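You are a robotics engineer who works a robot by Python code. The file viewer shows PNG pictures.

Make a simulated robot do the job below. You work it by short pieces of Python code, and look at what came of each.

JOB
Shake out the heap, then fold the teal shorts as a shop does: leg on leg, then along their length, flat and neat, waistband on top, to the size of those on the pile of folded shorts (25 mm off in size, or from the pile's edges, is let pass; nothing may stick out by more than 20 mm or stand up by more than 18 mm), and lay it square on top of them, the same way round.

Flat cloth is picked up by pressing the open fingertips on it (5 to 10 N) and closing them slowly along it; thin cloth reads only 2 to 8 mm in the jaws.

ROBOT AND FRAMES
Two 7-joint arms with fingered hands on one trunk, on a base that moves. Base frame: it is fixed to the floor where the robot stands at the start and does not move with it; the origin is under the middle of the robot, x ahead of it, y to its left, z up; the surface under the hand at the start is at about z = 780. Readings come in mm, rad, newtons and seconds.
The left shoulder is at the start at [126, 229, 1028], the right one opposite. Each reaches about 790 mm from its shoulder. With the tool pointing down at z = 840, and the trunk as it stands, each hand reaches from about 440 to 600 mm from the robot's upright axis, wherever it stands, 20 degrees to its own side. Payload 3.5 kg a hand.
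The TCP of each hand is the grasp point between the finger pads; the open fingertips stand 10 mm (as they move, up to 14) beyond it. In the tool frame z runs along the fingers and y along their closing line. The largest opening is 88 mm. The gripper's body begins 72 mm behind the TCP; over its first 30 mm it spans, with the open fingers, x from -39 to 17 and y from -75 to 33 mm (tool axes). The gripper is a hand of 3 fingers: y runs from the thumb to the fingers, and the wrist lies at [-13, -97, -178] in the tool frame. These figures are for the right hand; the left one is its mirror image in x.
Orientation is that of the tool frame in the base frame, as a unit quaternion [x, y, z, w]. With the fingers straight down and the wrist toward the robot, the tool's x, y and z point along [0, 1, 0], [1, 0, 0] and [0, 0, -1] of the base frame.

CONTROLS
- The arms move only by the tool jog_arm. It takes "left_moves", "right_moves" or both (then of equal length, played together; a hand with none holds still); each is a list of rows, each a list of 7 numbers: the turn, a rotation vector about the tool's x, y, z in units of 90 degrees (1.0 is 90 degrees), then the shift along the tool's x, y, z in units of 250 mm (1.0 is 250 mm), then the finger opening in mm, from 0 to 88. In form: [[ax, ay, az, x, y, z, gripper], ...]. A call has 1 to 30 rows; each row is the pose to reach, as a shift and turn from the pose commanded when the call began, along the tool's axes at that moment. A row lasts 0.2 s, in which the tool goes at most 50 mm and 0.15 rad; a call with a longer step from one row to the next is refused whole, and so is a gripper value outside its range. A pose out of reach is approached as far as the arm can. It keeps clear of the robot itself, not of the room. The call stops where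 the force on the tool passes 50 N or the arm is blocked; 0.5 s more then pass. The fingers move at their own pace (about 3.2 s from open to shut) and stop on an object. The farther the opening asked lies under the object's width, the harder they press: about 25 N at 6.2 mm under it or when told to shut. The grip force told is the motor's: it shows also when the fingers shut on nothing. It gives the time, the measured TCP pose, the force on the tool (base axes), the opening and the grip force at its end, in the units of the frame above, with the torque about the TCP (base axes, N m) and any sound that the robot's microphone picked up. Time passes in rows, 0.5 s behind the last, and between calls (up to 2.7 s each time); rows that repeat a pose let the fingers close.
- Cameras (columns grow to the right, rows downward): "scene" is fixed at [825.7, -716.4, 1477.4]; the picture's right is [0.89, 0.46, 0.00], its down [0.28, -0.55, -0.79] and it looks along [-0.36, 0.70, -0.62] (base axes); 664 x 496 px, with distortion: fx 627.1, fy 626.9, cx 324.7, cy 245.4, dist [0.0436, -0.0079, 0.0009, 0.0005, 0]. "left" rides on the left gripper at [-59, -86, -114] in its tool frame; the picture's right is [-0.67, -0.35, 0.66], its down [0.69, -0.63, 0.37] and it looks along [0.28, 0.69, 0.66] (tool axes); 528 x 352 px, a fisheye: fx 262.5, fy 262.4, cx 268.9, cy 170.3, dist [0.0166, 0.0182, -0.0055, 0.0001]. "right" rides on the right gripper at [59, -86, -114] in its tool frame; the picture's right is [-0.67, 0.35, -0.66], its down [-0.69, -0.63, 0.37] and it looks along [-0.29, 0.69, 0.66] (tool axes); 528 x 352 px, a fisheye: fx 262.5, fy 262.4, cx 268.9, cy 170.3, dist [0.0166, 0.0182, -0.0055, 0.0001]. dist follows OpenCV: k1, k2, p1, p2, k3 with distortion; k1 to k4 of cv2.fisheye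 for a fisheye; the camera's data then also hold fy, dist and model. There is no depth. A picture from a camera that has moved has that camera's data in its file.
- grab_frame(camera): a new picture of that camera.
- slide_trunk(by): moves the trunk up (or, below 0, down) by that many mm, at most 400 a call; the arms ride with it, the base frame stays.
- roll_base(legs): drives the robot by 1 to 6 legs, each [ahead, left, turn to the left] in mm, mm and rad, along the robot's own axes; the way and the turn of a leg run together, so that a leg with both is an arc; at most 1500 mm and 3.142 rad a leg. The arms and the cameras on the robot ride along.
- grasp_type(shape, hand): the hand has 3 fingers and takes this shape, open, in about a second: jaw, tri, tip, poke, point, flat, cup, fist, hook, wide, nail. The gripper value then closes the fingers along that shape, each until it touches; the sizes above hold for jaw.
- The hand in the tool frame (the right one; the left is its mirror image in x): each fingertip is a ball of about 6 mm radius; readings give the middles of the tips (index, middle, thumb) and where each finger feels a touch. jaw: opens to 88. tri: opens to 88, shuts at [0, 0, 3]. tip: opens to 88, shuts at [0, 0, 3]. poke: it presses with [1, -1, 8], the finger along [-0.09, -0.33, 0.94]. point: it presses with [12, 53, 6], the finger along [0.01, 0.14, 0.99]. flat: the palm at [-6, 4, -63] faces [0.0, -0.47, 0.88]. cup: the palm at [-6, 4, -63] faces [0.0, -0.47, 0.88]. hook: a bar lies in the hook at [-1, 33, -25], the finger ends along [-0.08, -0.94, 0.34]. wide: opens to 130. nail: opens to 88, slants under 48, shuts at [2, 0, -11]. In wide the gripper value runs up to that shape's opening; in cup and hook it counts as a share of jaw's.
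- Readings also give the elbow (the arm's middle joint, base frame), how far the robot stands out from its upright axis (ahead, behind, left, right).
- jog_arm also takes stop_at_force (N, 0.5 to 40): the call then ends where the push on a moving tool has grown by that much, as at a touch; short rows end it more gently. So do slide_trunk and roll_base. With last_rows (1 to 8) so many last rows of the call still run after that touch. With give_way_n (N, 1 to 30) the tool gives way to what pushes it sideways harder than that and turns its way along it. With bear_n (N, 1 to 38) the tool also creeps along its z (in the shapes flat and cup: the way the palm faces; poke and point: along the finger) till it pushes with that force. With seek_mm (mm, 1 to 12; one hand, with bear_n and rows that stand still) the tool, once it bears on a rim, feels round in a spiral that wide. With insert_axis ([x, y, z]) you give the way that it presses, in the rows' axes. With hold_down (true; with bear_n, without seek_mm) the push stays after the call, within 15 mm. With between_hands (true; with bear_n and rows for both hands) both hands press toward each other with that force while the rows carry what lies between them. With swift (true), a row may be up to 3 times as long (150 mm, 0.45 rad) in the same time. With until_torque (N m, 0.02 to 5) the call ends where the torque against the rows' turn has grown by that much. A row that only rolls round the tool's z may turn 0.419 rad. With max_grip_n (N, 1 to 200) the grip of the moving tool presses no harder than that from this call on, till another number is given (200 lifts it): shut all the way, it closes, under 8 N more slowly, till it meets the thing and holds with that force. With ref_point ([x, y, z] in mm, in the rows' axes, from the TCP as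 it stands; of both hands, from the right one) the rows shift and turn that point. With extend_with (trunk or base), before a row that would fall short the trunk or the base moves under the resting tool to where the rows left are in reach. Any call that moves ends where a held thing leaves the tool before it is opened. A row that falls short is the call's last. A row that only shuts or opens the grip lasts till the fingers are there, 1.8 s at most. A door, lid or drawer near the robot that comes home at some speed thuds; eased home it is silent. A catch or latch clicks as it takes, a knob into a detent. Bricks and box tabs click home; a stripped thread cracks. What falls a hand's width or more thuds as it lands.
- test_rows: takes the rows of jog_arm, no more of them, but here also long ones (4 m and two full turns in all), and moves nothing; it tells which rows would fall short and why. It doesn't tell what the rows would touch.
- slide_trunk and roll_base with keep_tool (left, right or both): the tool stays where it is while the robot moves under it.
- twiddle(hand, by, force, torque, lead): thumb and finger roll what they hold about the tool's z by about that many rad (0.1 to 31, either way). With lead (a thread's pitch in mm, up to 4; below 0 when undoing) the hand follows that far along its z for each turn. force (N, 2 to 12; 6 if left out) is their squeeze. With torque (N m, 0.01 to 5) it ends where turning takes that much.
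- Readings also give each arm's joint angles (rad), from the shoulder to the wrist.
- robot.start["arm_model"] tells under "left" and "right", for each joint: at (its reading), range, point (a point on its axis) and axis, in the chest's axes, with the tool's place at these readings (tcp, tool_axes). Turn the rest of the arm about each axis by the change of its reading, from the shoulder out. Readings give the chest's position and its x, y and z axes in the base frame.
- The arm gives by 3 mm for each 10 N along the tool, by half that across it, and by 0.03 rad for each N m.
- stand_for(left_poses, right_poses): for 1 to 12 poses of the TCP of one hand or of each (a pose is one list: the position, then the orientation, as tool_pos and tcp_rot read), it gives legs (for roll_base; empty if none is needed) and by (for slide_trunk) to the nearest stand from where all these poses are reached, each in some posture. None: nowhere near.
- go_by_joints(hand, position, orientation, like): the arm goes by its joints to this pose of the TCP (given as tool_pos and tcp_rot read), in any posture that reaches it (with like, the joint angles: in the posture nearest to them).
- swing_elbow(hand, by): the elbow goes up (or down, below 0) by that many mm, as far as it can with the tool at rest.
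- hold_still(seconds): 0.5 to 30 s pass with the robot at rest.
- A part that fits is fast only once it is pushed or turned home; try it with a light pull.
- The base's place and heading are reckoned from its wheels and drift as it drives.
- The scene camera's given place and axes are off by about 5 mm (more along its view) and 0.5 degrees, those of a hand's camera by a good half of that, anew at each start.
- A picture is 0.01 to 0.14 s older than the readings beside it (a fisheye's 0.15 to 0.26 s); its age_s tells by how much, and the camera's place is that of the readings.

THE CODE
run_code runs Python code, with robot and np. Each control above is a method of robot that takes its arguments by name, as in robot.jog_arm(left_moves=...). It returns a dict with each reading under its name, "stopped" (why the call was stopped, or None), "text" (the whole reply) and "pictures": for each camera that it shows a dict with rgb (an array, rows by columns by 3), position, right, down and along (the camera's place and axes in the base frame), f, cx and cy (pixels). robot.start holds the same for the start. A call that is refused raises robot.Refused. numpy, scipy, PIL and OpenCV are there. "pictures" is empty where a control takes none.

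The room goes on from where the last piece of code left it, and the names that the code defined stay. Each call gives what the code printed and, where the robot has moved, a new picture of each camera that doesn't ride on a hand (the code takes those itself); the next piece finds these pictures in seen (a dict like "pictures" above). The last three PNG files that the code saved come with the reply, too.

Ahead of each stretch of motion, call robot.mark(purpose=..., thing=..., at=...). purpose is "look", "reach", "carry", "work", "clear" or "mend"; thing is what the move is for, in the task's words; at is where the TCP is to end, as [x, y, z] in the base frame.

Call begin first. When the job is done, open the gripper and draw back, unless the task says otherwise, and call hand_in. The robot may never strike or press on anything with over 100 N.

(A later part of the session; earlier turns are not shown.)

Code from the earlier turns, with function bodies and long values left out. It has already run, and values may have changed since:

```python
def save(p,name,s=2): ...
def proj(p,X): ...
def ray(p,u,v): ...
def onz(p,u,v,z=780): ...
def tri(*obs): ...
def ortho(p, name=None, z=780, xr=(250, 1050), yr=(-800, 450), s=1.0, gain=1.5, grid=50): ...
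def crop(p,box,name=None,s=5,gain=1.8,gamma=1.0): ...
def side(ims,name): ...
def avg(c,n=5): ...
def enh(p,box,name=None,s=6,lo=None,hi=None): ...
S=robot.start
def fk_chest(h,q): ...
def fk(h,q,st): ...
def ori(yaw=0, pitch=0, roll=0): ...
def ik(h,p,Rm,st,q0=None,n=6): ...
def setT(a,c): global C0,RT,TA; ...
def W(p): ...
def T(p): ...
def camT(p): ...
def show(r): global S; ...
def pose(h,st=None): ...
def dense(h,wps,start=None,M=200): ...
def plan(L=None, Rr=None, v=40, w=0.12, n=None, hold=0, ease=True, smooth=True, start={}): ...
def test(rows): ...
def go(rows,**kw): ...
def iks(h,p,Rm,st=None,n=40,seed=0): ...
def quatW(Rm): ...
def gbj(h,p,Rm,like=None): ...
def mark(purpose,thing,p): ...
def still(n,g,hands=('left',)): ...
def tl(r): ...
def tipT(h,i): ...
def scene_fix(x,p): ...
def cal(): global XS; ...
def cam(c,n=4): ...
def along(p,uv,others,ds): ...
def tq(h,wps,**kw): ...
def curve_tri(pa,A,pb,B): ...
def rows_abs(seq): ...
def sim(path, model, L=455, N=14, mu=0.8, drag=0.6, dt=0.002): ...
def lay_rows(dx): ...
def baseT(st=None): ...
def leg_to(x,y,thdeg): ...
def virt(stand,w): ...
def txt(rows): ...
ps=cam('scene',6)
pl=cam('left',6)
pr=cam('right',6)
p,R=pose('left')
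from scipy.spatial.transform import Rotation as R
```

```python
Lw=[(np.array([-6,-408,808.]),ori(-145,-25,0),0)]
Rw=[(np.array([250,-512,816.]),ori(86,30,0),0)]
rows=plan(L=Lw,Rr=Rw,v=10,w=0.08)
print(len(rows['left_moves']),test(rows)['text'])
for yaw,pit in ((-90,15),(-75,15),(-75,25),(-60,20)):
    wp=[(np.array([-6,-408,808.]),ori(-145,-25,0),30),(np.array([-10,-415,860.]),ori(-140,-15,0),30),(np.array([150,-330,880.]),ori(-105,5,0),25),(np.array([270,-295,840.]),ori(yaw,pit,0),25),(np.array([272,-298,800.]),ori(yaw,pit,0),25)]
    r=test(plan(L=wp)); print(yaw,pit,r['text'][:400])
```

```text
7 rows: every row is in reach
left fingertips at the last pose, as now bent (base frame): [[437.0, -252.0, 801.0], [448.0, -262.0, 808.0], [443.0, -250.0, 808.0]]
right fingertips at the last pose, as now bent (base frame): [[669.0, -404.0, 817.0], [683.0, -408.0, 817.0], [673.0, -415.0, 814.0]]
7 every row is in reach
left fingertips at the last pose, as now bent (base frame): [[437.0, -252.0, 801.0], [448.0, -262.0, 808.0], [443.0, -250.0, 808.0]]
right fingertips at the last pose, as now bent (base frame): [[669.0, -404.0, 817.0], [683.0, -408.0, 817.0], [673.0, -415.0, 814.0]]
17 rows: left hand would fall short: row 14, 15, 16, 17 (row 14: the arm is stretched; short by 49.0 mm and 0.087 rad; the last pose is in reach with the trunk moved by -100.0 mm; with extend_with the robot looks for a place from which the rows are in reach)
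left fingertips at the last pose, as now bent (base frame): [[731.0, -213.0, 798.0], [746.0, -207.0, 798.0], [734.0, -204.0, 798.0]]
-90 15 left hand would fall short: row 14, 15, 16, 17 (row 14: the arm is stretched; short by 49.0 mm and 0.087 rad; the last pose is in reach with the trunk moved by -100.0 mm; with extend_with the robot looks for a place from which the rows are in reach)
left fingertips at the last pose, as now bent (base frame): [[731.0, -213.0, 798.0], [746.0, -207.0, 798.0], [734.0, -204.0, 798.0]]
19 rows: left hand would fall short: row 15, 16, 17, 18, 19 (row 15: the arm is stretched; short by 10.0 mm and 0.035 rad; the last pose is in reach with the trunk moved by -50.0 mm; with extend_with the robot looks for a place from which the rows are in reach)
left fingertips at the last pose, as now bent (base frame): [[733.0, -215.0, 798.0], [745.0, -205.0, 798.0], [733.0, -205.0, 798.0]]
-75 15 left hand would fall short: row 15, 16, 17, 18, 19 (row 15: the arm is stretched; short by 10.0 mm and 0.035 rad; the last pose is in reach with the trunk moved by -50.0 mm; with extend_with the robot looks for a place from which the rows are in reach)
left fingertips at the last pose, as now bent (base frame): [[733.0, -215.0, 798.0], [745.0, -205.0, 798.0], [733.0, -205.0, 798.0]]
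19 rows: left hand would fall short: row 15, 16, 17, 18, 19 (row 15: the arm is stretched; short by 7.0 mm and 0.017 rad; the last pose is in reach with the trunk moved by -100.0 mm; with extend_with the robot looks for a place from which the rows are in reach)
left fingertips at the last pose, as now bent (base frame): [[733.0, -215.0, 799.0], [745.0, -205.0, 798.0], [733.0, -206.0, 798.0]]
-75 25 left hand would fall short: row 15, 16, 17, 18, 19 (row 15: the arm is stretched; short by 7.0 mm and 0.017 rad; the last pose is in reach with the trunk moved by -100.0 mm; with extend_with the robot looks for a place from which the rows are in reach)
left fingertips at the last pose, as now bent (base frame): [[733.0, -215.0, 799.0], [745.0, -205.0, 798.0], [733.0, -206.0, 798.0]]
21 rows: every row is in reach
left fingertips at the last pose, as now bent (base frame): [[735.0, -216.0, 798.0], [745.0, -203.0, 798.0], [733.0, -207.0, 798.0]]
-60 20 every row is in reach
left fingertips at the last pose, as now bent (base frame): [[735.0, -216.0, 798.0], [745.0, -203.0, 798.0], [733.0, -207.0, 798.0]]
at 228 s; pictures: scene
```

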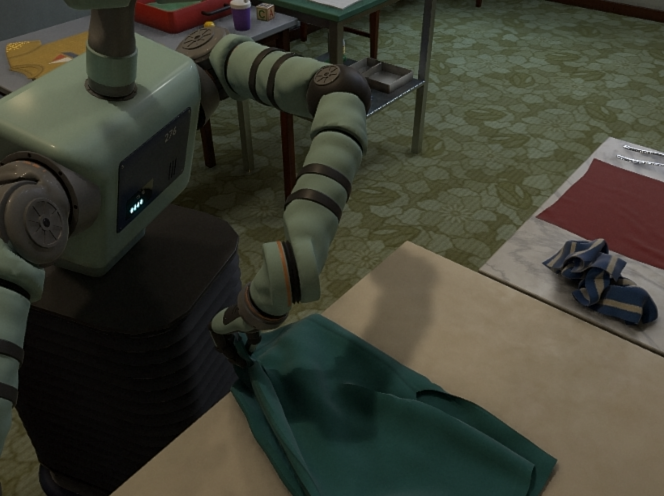

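```python
mark('work','teal shorts: lay the top waistband corner on the bottom one',[-6,-408,808])
rows=plan(L=Lw,Rr=Rw,v=10,w=0.09)
r=go(rows)
mark('clear','teal shorts waistband corner',[-14,-414,845])
pL,RL=pose('left')
rows=rows_abs({'left':[(pL,RL,34)]+[(pL+np.array([-8,-6,37])*t,RL,34) for t in (0.1,0.35,0.7,1.0)]})
r=go(rows)
ps=cam('scene',4); pl=cam('left',3); pr=cam('right',3)
enh(ps,(180,290,580,496),'e.png',s=3.3,lo=0,hi=110)
side([crop(pl,(0,0,528,352),s=1.6,gain=1.8),crop(pr,(0,0,528,352),s=1.6,gain=1.8)],'h.png')
```

```text
t 230.3 stopped None base [78.4, -132.3, 0.114] trunk [-130.0, 325.0] chest [-332. -348. 1044.] [ 0.95  0.11 -0.28]
left [  -5.9 -407.1  808. ] F [0.7, -0.4, 0.4] open 0.0 grip 24.8 q [ 2.18  0.09 -1.66  1.49 -1.41  1.27  1.59] elb [ -58. -150. 1118.]
right [ 250.7 -511.1  816.2] F [-0.4, 0.9, -0.8] open 3.6 grip 25.1 q [ 0.57  1.1  -0.09  1.38  2.59 -1.44 -0.88] elb [ -29. -762.  909.]
t 232.3 stopped None base [78.4, -132.3, 0.114] trunk [-130.0, 325.0] chest [-332. -348. 1044.] [ 0.95  0.11 -0.28]
left [ -14.8 -414.1  844.5] F [-0.3, 0.9, -0.7] open 34.9 grip 0.1 q [ 2.19  0.12 -1.55  1.51 -1.47  1.38  1.61] elb [ -60. -146. 1128.]
right [ 250.6 -511.3  816.3] F [-0.1, -0.6, 0.0] open 3.6 grip 24.4 q [ 0.57  1.1  -0.09  1.38  2.59 -1.44 -0.88] elb [ -29. -762.  909.]
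at 234 s; pictures: scene, e.png, h.png
```

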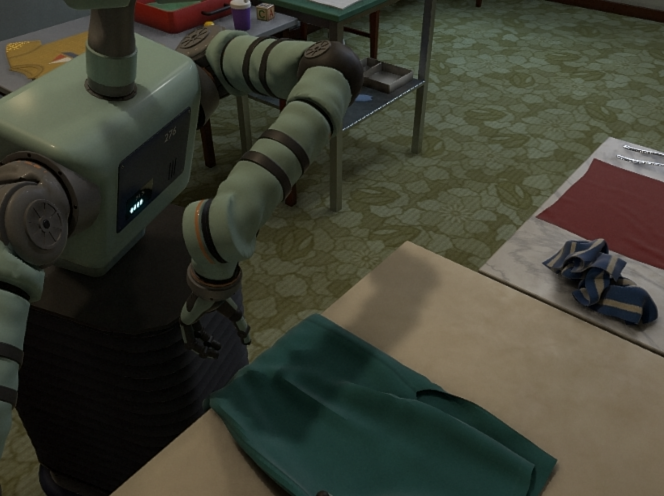

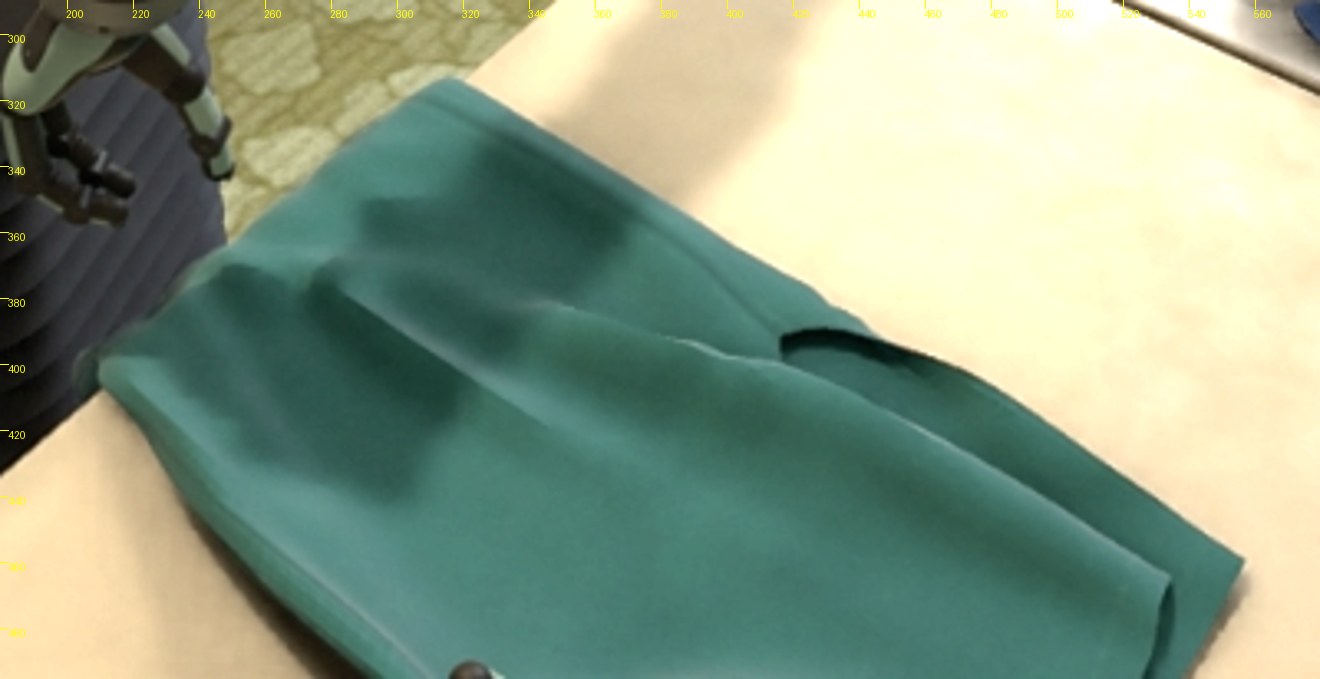

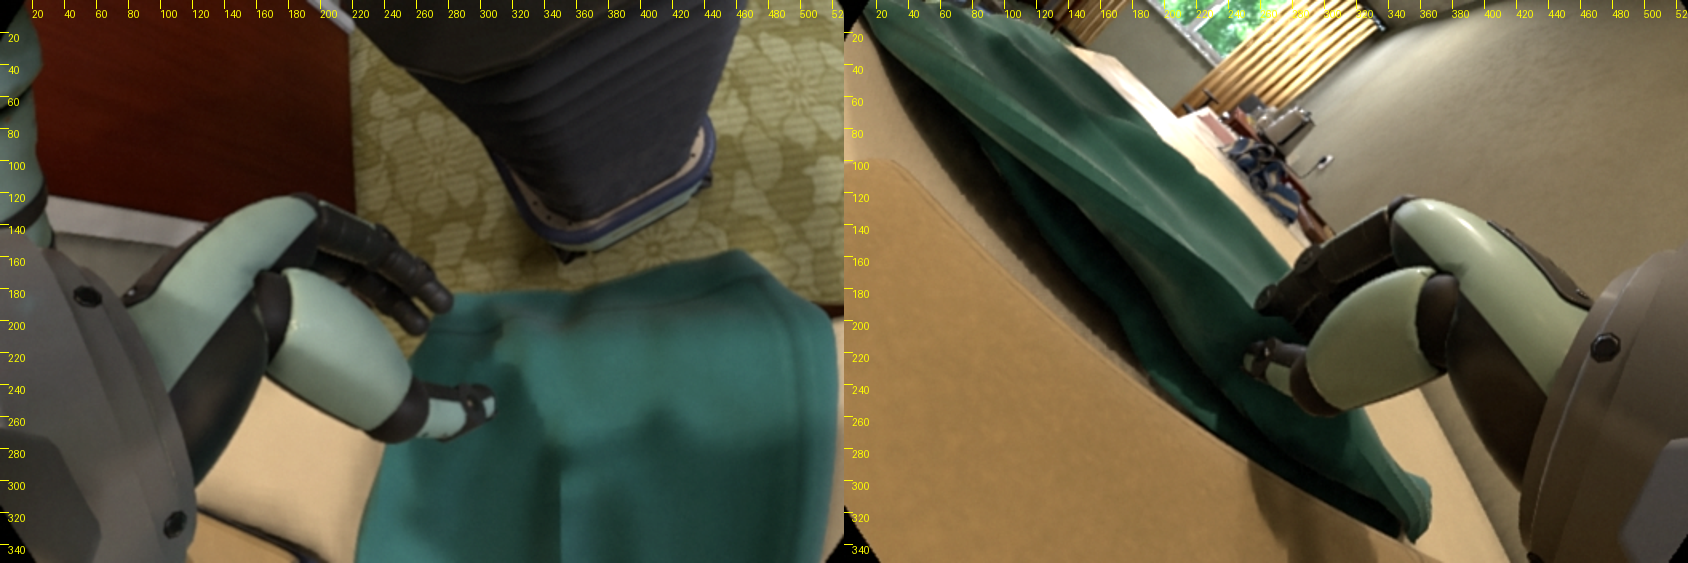

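```python
ortho(ps,'o.png',z=795,xr=(-100,450),yr=(-600,-180),s=2,gain=2.4)
pL,RL=pose('left')
for yaw,pit,rol in ((-75,15,15),(-70,15,15),(-80,15,20),(-85,15,25)):
    wp=[(np.array([110,-350,880.]),ori(-115,0,5),26),(np.array([245,-296,858.]),ori(yaw,pit,rol),24),(np.array([255,-300,800.]),ori(yaw,pit,rol),24),(np.array([270,-255,820.]),ori(yaw,pit,rol),24)]
    r=test(plan(L=wp)); print(yaw,pit,rol,r['text'][:200])
```

```text
17 rows: every row is in reach
left fingertips at the last pose, as now bent (base frame): [[742.0, -187.0, 823.0], [755.0, -186.0, 826.0], [747.0, -141.0, 813.0]]
-75 15 15 every row is in reach
left fingertips at the last pose, as now bent (base frame): [[742.0, -187.0, 823.0], [755.0, -186.0, 826.0], [747.0, -141.0, 813.0]]
18 rows: every row is in reach
left fingertips at the last pose, as now bent (base frame): [[744.0, -187.0, 823.0], [757.0, -186.0, 826.0], [745.0, -141.0, 813.0]]
-70 15 15 every row is in reach
left fingertips at the last pose, as now bent (base frame): [[744.0, -187.0, 823.0], [757.0, -186.0, 826.0], [745.0, -141.0, 813.0]]
16 rows: every row is in reach
left fingertips at the last pose, as now bent (base frame): [[740.0, -187.0, 822.0], [753.0, -187.0, 827.0], [750.0, -141.0, 814.0]]
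-80 15 20 every row is in reach
left fingertips at the last pose, as now bent (base frame): [[740.0, -187.0, 822.0], [753.0, -187.0, 827.0], [750.0, -141.0, 814.0]]
16 rows: every row is in reach
left fingertips at the last pose, as now bent (base frame): [[738.0, -186.0, 822.0], [750.0, -188.0, 828.0], [752.0, -142.0, 814.0]]
-85 15 25 every row is in reach
left fingertips at the last pose, as now bent (base frame): [[738.0, -186.0, 822.0], [750.0, -188.0, 828.0], [752.0, -142.0, 814.0]]
at 235 s; pictures: scene, o.png
```

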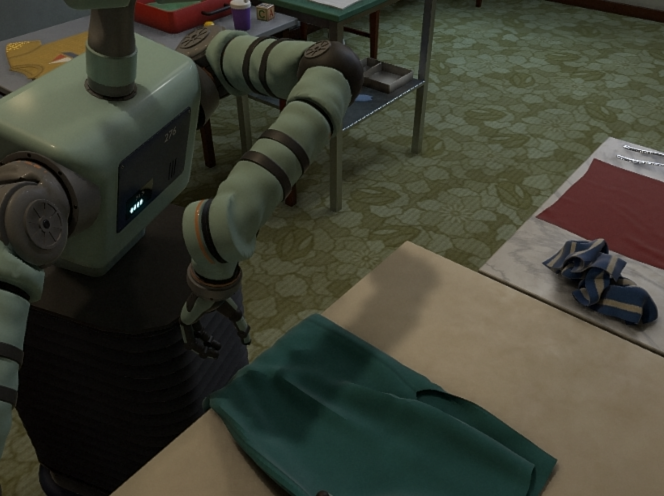

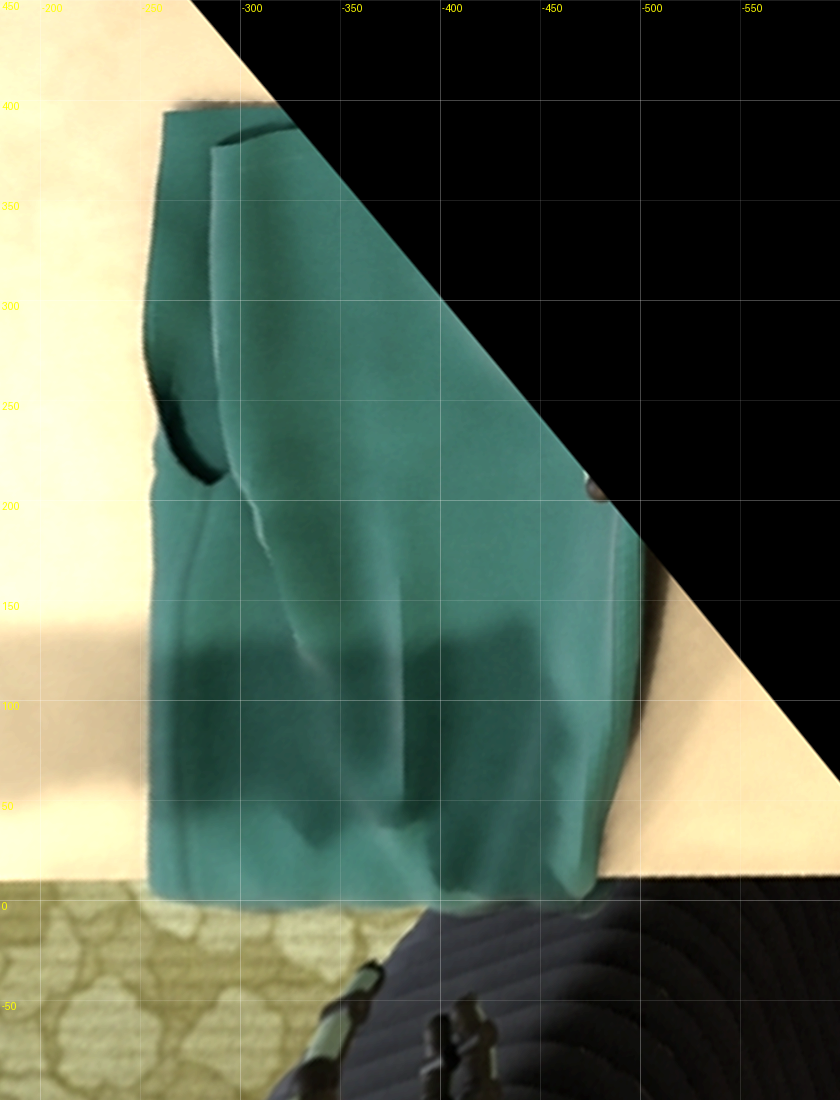

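```python
mark('reach','teal shorts: inner edge of the top leg',[258,-300,800])
wp=[(np.array([110,-350,875.]),ori(-115,0,5),26),(np.array([250,-294,848.]),ori(-80,15,18),24)]
rows=plan(L=wp,v=40,w=0.13)
r=go(rows)
ps=cam('scene',4); pl=cam('left',4)
enh(ps,(340,330,580,496),'e.png',s=5,lo=0,hi=110)
crop(pl,(0,0,528,352),'l.png',s=2.4,gain=1.8)
ortho(pl,'o.png',z=798,xr=(100,450),yr=(-600,-180),s=2,gain=2.0)
```

```text
t 238.0 stopped None base [78.4, -132.3, 0.114] trunk [-130.0, 325.0] chest [-331. -347. 1044.] [ 0.95  0.11 -0.28]
left [ 250.7 -293.1  848.2] F [0.4, -1.1, 1.6] open 25.2 grip 0.1 q [ 1.71  0.39 -1.26  0.96 -1.24  0.9   1.65] elb [ -62.  -25. 1015.]
right [ 250.7 -511.2  816.2] F [-0.7, -2.2, 0.1] open 3.6 grip 25.0 q [ 0.57  1.1  -0.09  1.39  2.6  -1.44 -0.88] elb [ -29. -763.  909.]
at 238 s; pictures: scene, e.png, l.png, o.png
```

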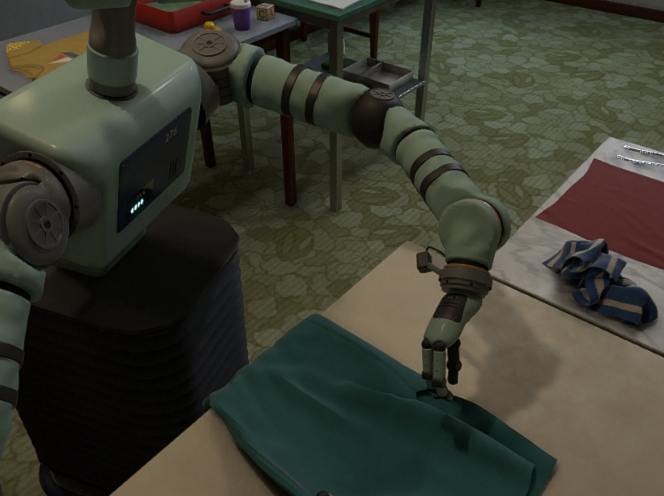

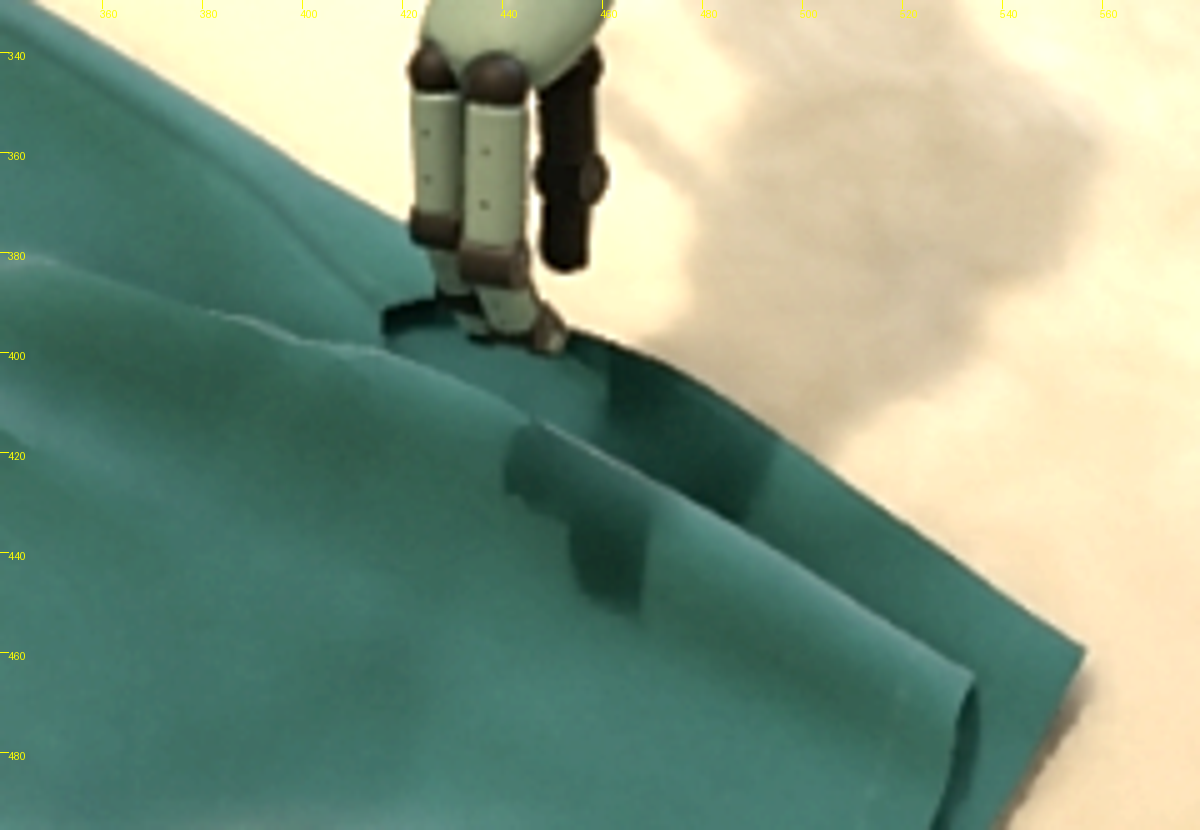

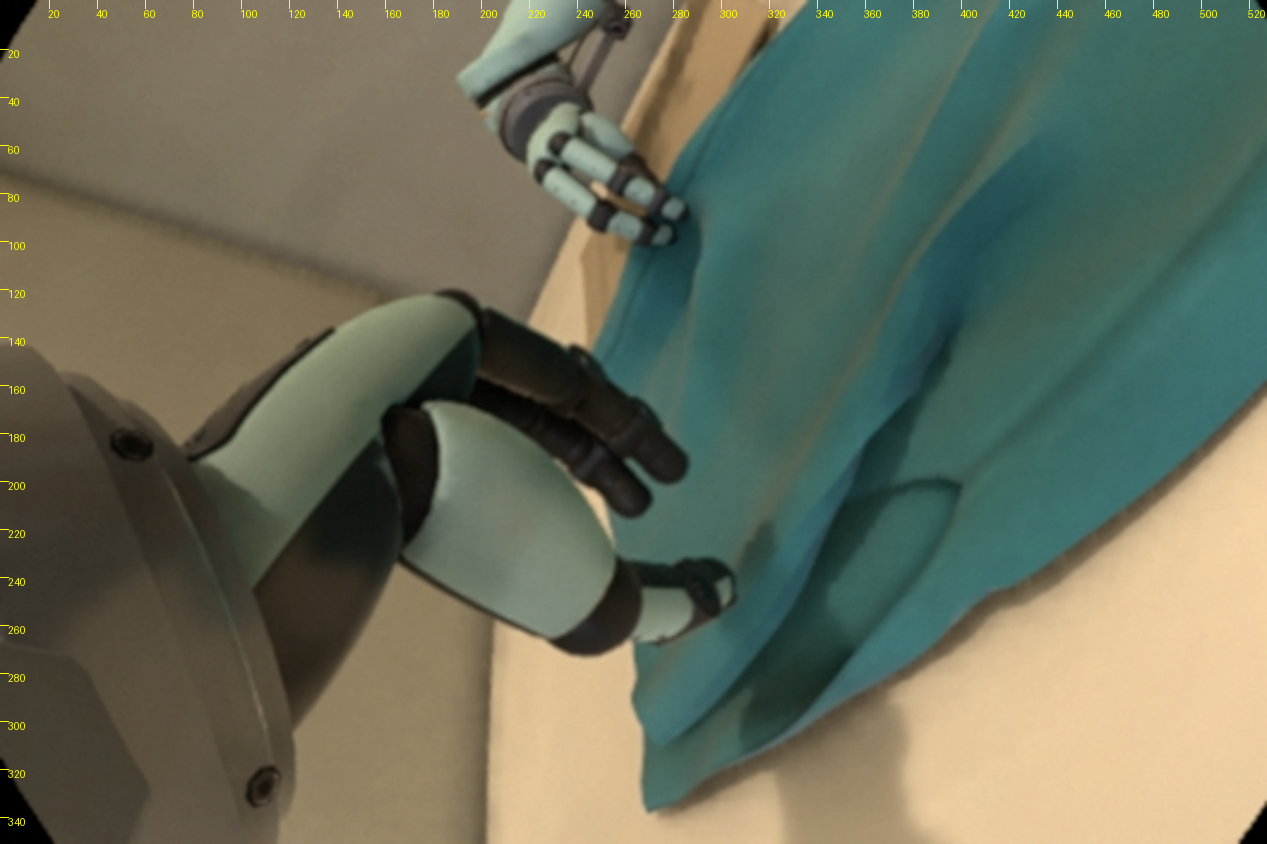

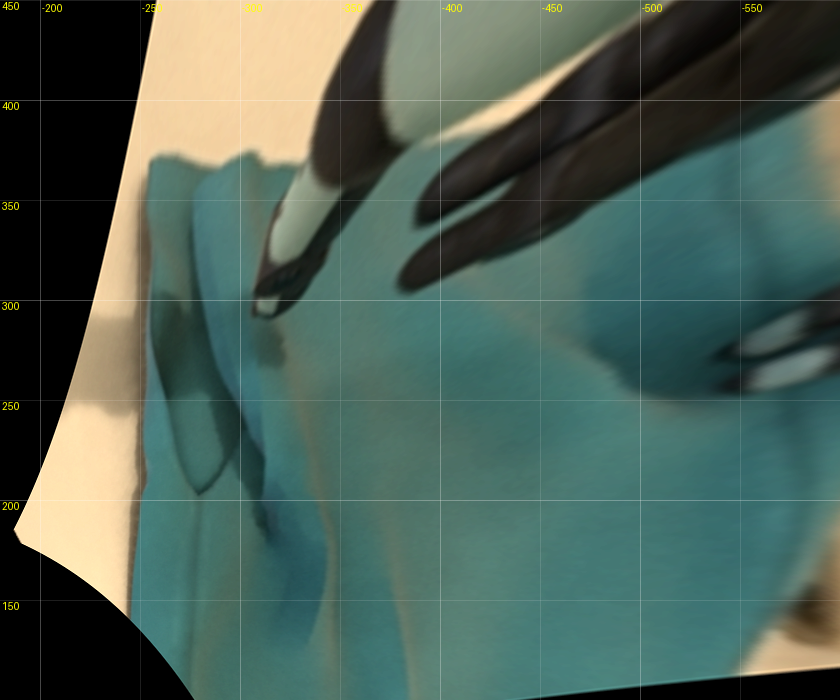

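```python
RL=ori(-80,15,18)
rows=plan(L=[(np.array([268,-296,822.]),RL,24),(np.array([274,-301,804.]),RL,24)],v=18)
print(test(rows)['text'][:100])
r=go(rows)
pl=cam('left',3); a=crop(pl,(150,80,450,352),s=2.4,gain=1.8)
mark('work','teal shorts: pinch the inner edge of the top leg',[274,-301,804])
r=go(still(3,[16,8,0],hands=('left',)))
print(S['left_fingertips'])
pl=cam('left',3); b=crop(pl,(150,80,450,352),s=2.4,gain=1.8)
side([a,b],'l.png')
ps=cam('scene',4); enh(ps,(340,330,580,496),'e.png',s=5,lo=0,hi=110)
```

```text
5 rows: every row is in reach
left fingertips at the last pose, as now bent (base frame): [[734.0, -229.0, 805.0], [748.0, -229.0, 809.0], [743.0, -193.0, 798.0]]
every row is in reach
left fingertips at the last pose, as now bent (base frame): [[734.0, -229.0, 8
t 240.1 stopped None base [78.4, -132.3, 0.114] trunk [-130.0, 325.0] chest [-331. -347. 1044.] [ 0.95  0.11 -0.28]
left [ 274.5 -300.4  805. ] F [0.7, -1.4, 0.5] open 25.2 grip 0.0 q [ 1.68  0.21 -1.23  0.65 -1.2   0.96  1.41] elb [-56. -72. 991.]
right [ 250.7 -511.1  816.2] F [-0.6, -1.1, 0.5] open 3.6 grip 24.9 q [ 0.57  1.1  -0.09  1.39  2.6  -1.44 -0.88] elb [ -29. -763.  909.]
t 241.8 stopped None base [78.4, -132.3, 0.114] trunk [-130.0, 325.0] chest [-331. -347. 1044.] [ 0.95  0.11 -0.28]
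left [ 274.3 -301.   805. ] F [1.1, -0.7, 0.3] open 6.5 grip 25.1 q [ 1.68  0.21 -1.23  0.65 -1.2   0.96  1.41] elb [-56. -73. 991.]
right [ 250.7 -511.2  816.2] F [-0.8, -1.4, 0.8] open 3.6 grip 25.1 q [ 0.57  1.1  -0.09  1.39  2.6  -1.44 -0.88] elb [ -29. -763.  909.]
[[-4.2, 7.5, 1.6], [8.1, 4.8, 1.1], [-0.8, -5.2, -0.3]]
at 242 s; pictures: scene, l.png, e.png
```

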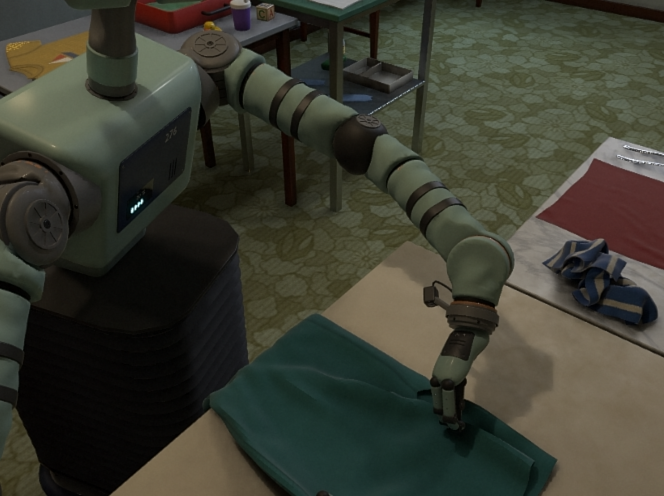

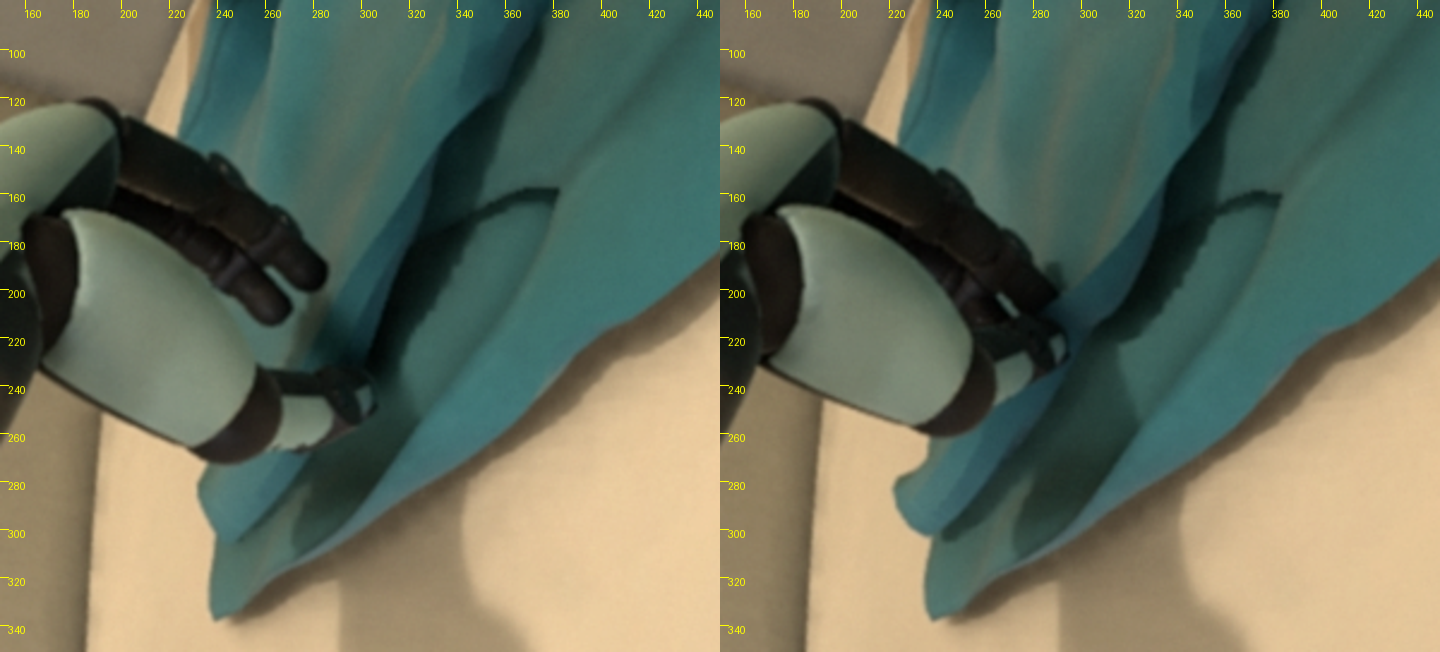

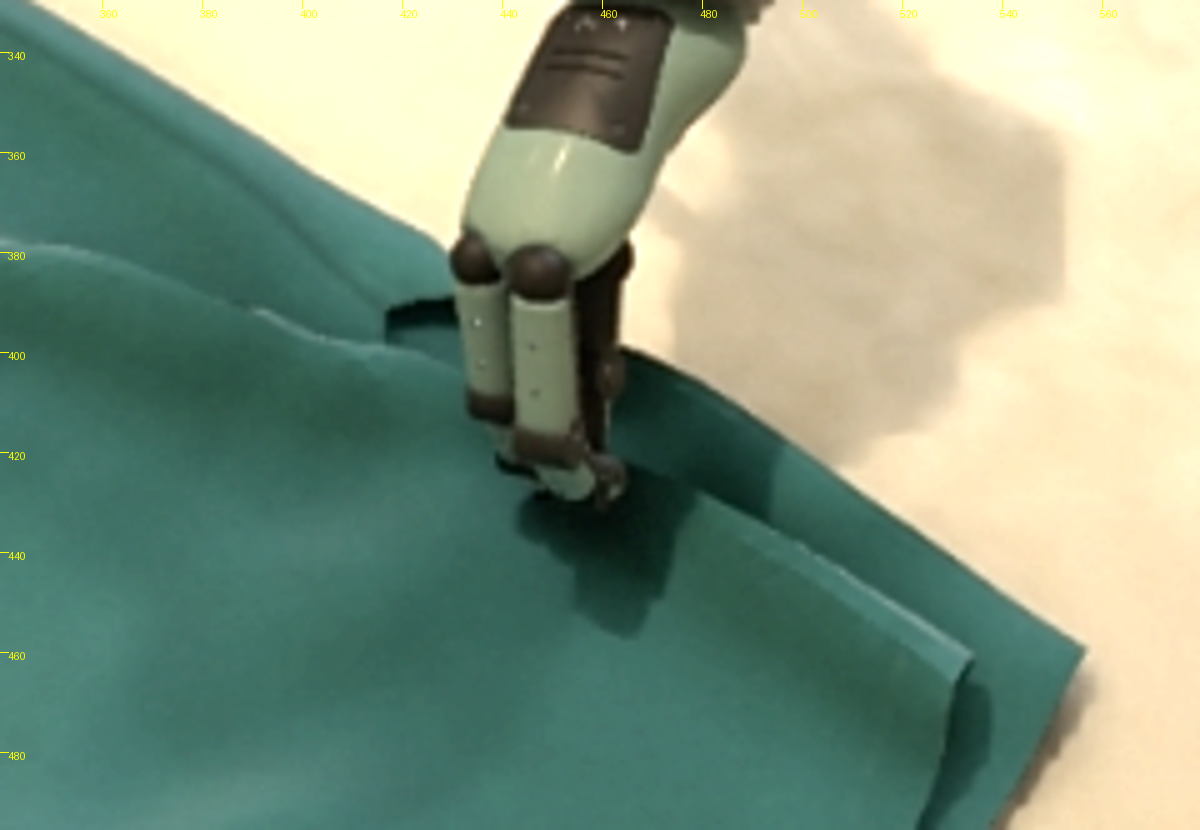

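```python
mark('work','teal shorts: bring the top leg over the bottom leg',[285,-256,812])
RR=ori(86,30,0)
Lw=[(np.array([277,-294,824.]),RL,0),(np.array([283,-270,828.]),RL,0),(np.array([285,-256,816.]),RL,0)]
Rw=[(np.array([250,-510,820.]),RR,0),(np.array([251,-498,820.]),RR,0),(np.array([252,-490,814.]),RR,0)]
rows=plan(L=Lw,Rr=Rw,v=10)
print(len(rows['left_moves']),test(rows)['text'][:60])
r=go(rows)
ps=cam('scene',4); pl=cam('left',3); pr=cam('right',3)
enh(ps,(180,290,580,496),'e.png',s=3.3,lo=0,hi=110)
side([crop(pl,(0,0,528,352),s=1.6,gain=1.8),crop(pr,(0,0,528,352),s=1.6,gain=1.8)],'h.png')
ortho(ps,'o.png',z=795,xr=(-100,450),yr=(-600,-180),s=2,gain=2.4)
```

```text
9 rows: every row is in reach
left fingertips at the last pose, as now bent (base frame): [[756.0, -176.0, 815.0], [767.0, -174.0, 819.0], [760.0, -164.0, 814.0]]
right fingertips at the last pose, as now bent (base frame): [[674.0, -384.0, 815.0], [689.0, -388.0, 815.0], [679.0, -394.0, 812.0]]
9 every row is in reach
left fingertips at the last pose, as n
t 244.1 stopped None base [78.4, -132.3, 0.114] trunk [-130.0, 325.0] chest [-331. -347. 1044.] [ 0.95  0.11 -0.28]
left [ 285.7 -256.3  815.8] F [-1.6, -3.0, 0.4] open 0.0 grip 24.2 q [ 1.7   0.22 -1.2   0.5  -1.16  1.12  1.23] elb [-55. -71. 999.]
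right [ 251.9 -489.5  813.7] F [0.2, 0.5, 0.4] open 3.2 grip 24.7 q [ 0.6   1.07 -0.12  1.41  2.54 -1.4  -0.86] elb [ -23. -755.  903.]
at 244 s; pictures: scene, e.png, h.png, o.png
```

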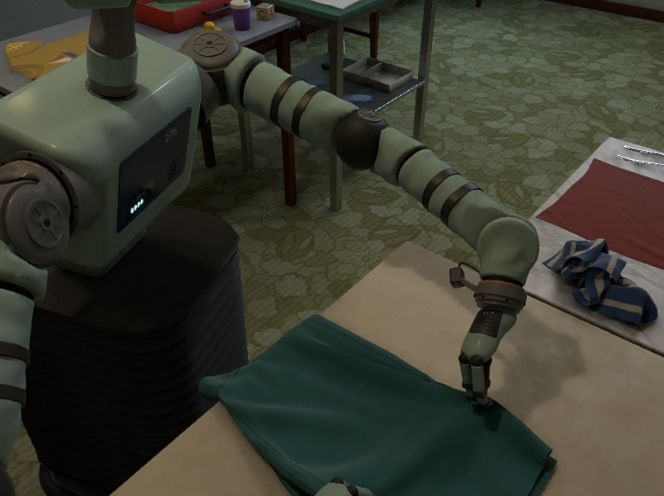

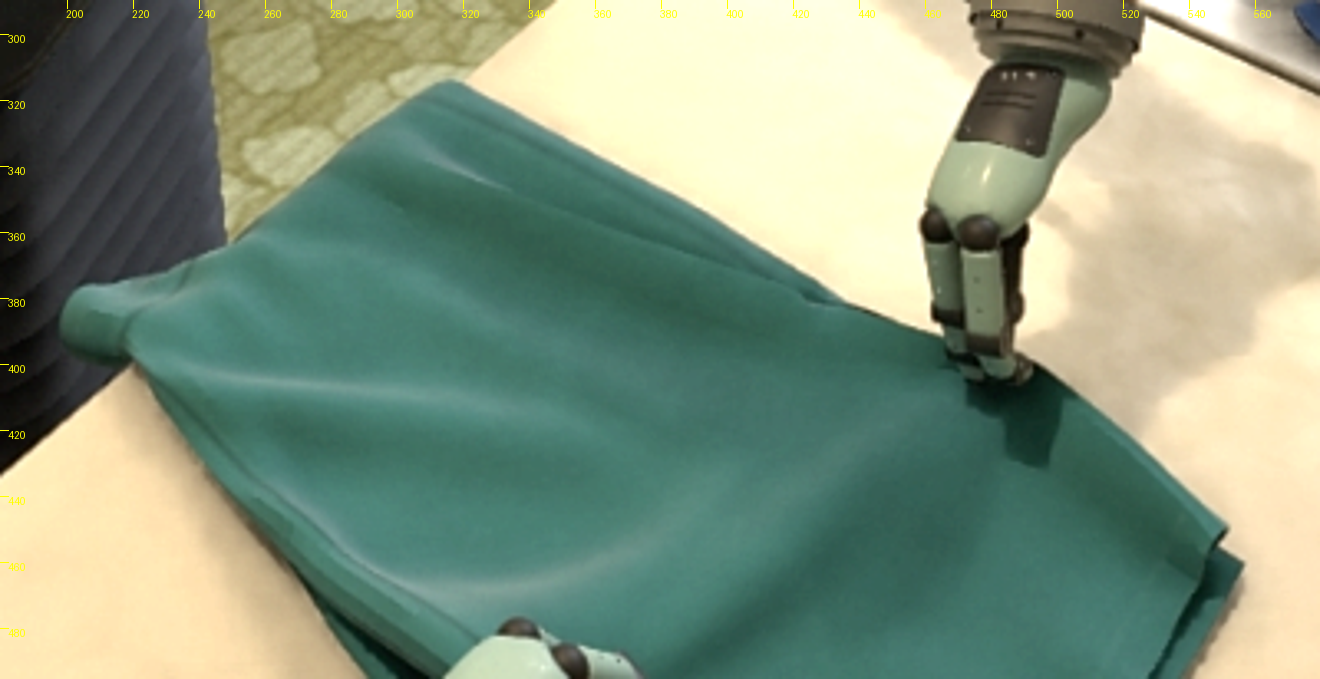

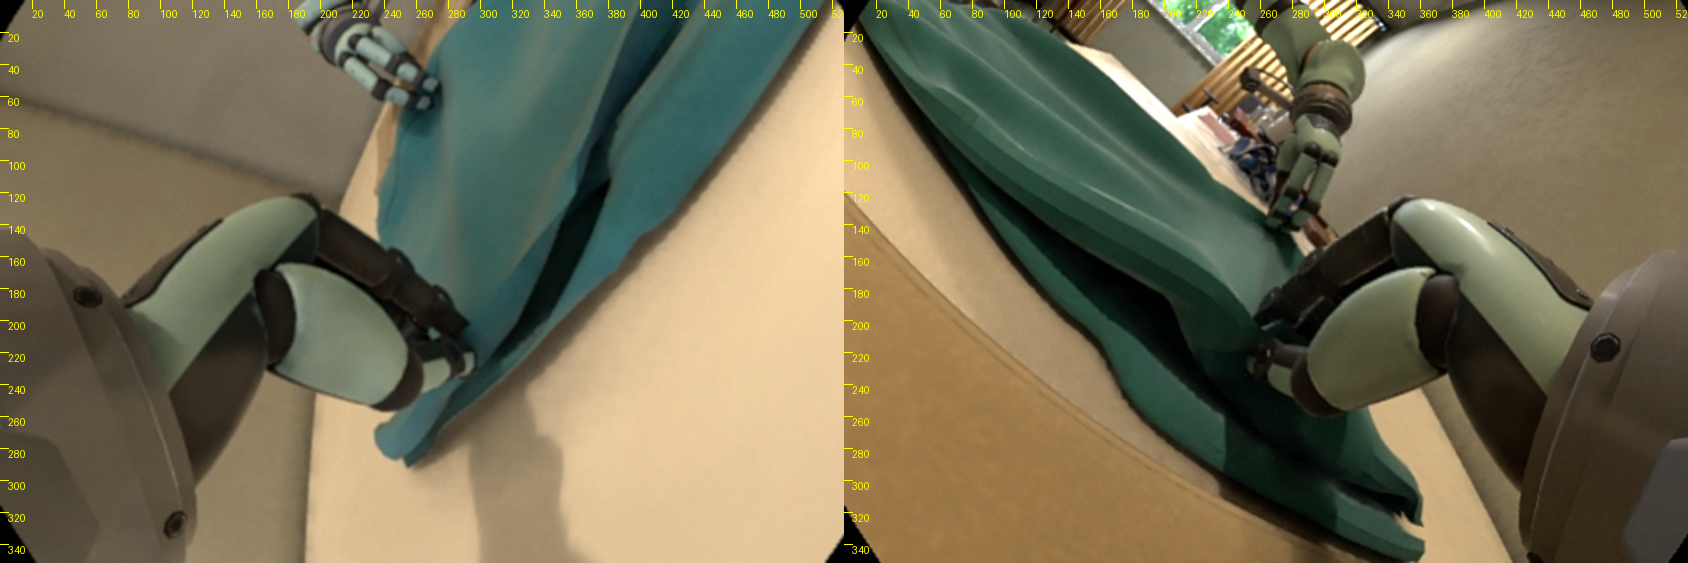

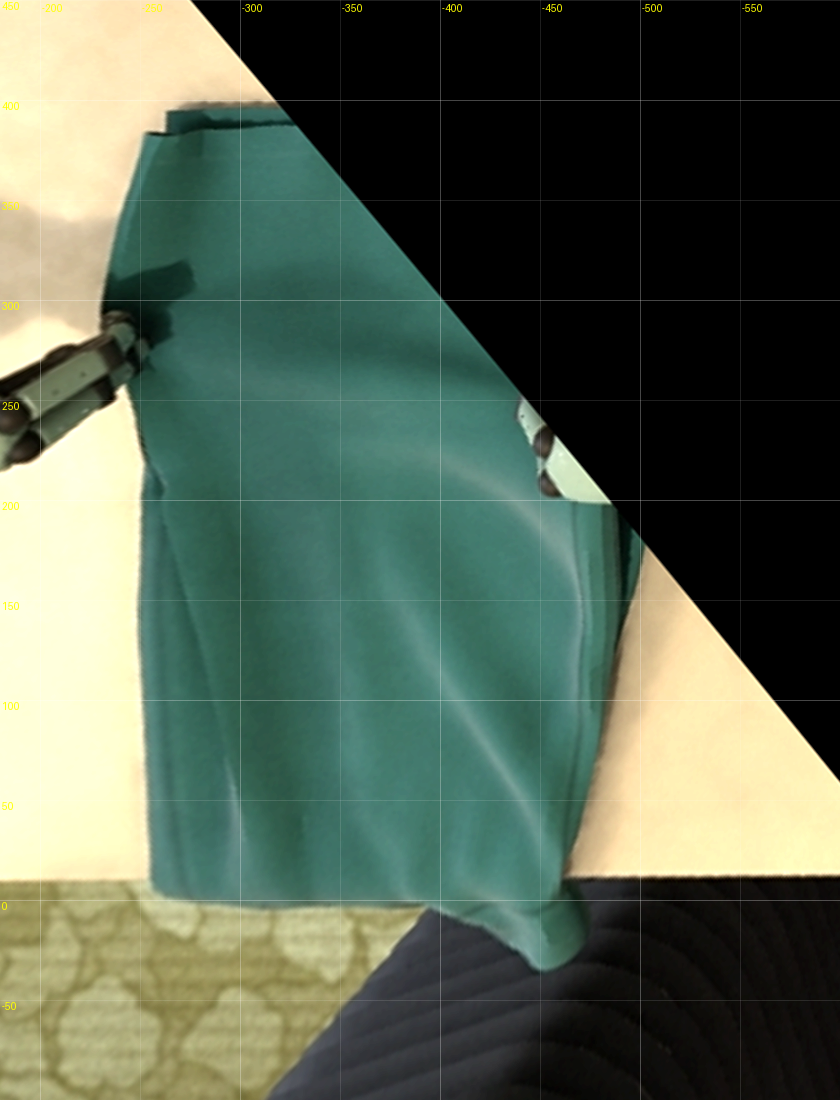

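```python
pl=cam('left',6); pr=cam('right',6)
enh(pl,(200,0,528,320),'l.png',s=3.5,lo=0,hi=120)
enh(pr,(0,0,400,352),'r.png',s=3,lo=0,hi=110)
print(tri((pl,380,112),(ps,424,381)))
for z in (790,800,810): print(z,onz(pl,380,112,z))
print(S['left_fingertips'])
```

```text
(array([ 206.5, -264.6,  797.9]), [0.3, 0.3])
790 [ 208.17968751 -274.75868553  790.        ]
800 [ 205.61541131 -262.04088573  800.        ]
810 [ 203.0511351  -249.32308594  810.        ]
[[-5.6, 6.0, 4.0], [9.2, 2.4, 2.2], [-2.1, -5.4, 2.4]]
at 244 s; pictures: l.png, r.png
```

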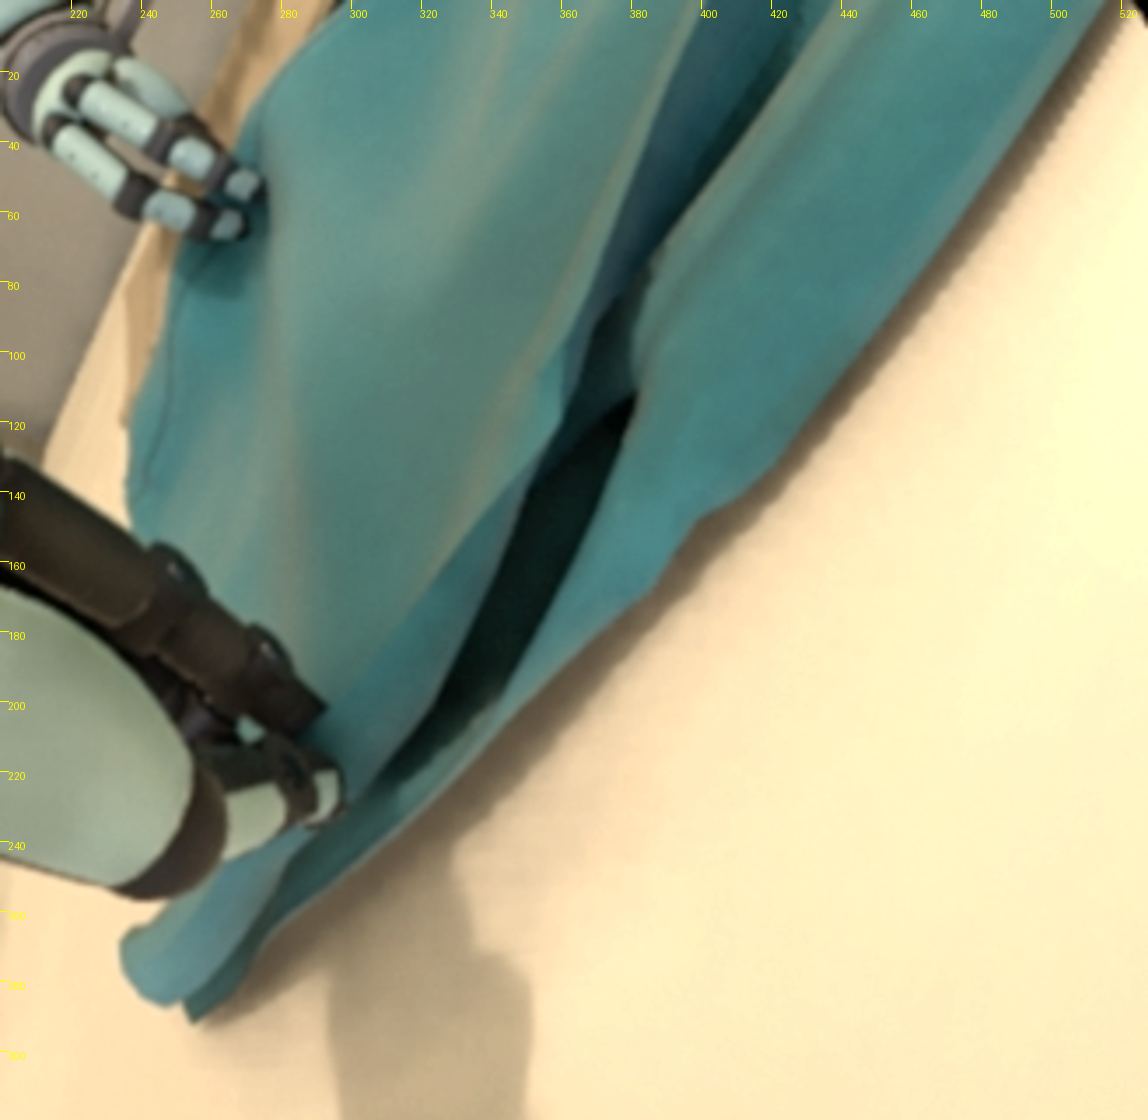

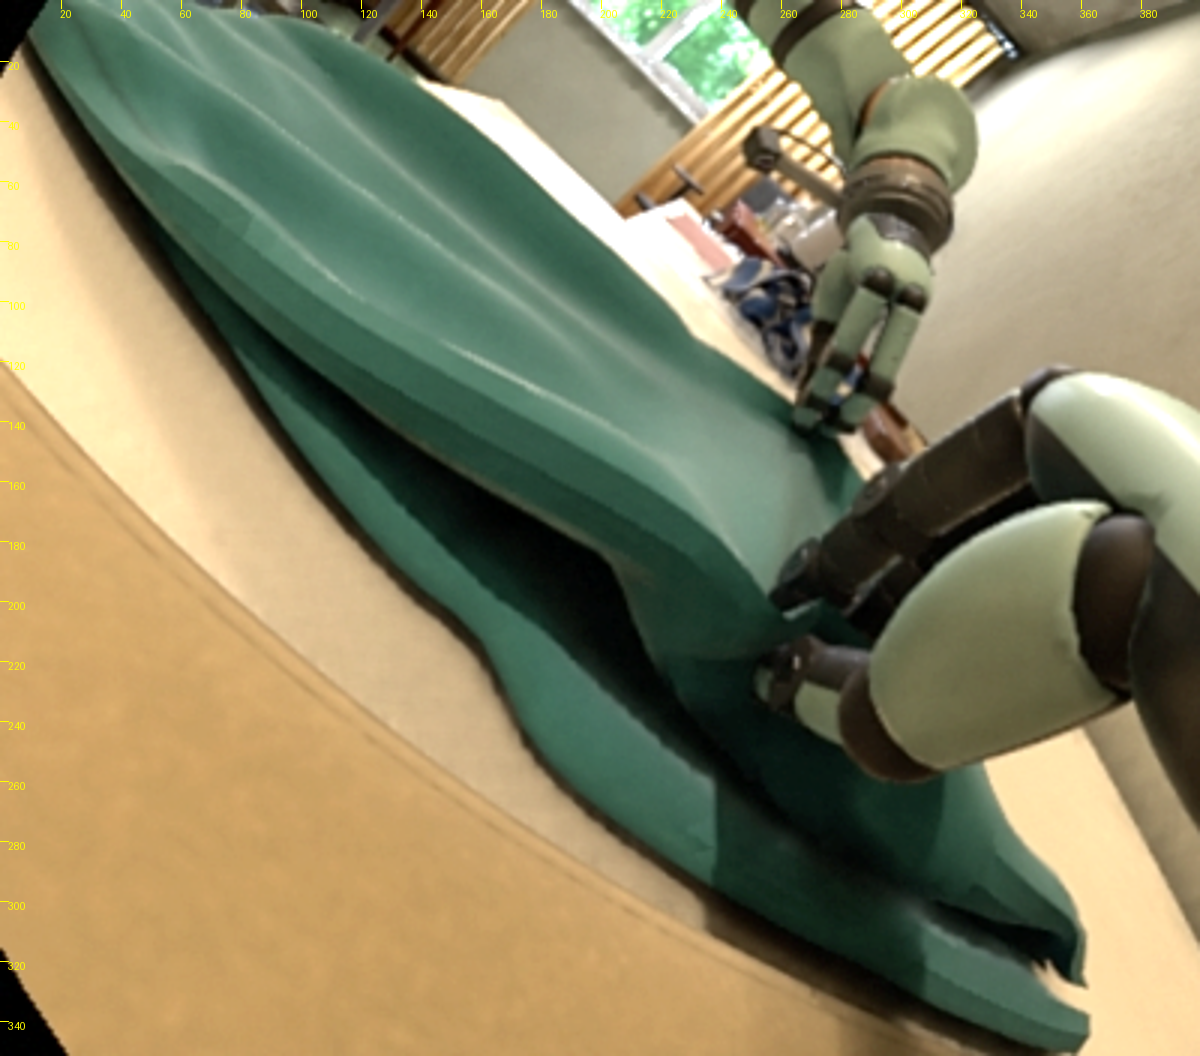

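```python
mark('work','teal shorts: open the pleat at the crotch and lay the top leg',[283,-254,810])
Lw=[(np.array([281,-243,838.]),RL,0),(np.array([276,-230,856.]),RL,0)]
Rw=[(np.array([252,-475,822.]),RR,0),(np.array([252,-458,828.]),RR,0)]
rows=plan(L=Lw,Rr=Rw,v=12)
t=test(rows)['text']; print(len(rows['left_moves']),t[:60])
if 'short' not in t:
    r=go(rows)
ps=cam('scene',4); pl=cam('left',3); pr=cam('right',3)
enh(ps,(180,290,580,496),'e.png',s=3.3,lo=0,hi=110)
side([crop(pl,(0,0,528,352),s=1.6,gain=1.8),crop(pr,(0,0,528,352),s=1.6,gain=1.8)],'h.png')
ortho(ps,'o.png',z=795,xr=(-100,450),yr=(-600,-180),s=2,gain=2.4)
```

```text
7 rows: every row is in reach
left fingertips at the last pose, as now bent (base frame): [[751.0, -148.0, 852.0], [765.0, -144.0, 858.0], [755.0, -136.0, 852.0]]
right fingertips at the last pose, as now bent (base frame): [[681.0, -353.0, 829.0], [698.0, -357.0, 829.0], [685.0, -363.0, 826.0]]
7 every row is in reach
left fingertips at the last pose, as n
t 246.1 stopped None base [78.4, -132.3, 0.114] trunk [-130.0, 325.0] chest [-331. -347. 1044.] [ 0.95  0.11 -0.28]
left [ 274.7 -229.2  856.2] F [-0.1, -2.8, -0.2] open 0.0 grip 24.9 q [ 1.71  0.41 -1.22  0.78 -1.19  1.07  1.4 ] elb [ -64.  -18. 1019.]
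right [ 251.8 -458.5  828.4] F [0.4, 0.3, 0.3] open 1.4 grip 24.8 q [ 0.65  1.06 -0.15  1.47  2.48 -1.33 -0.79] elb [ -14. -746.  905.]
at 246 s; pictures: scene, e.png, h.png, o.png
```

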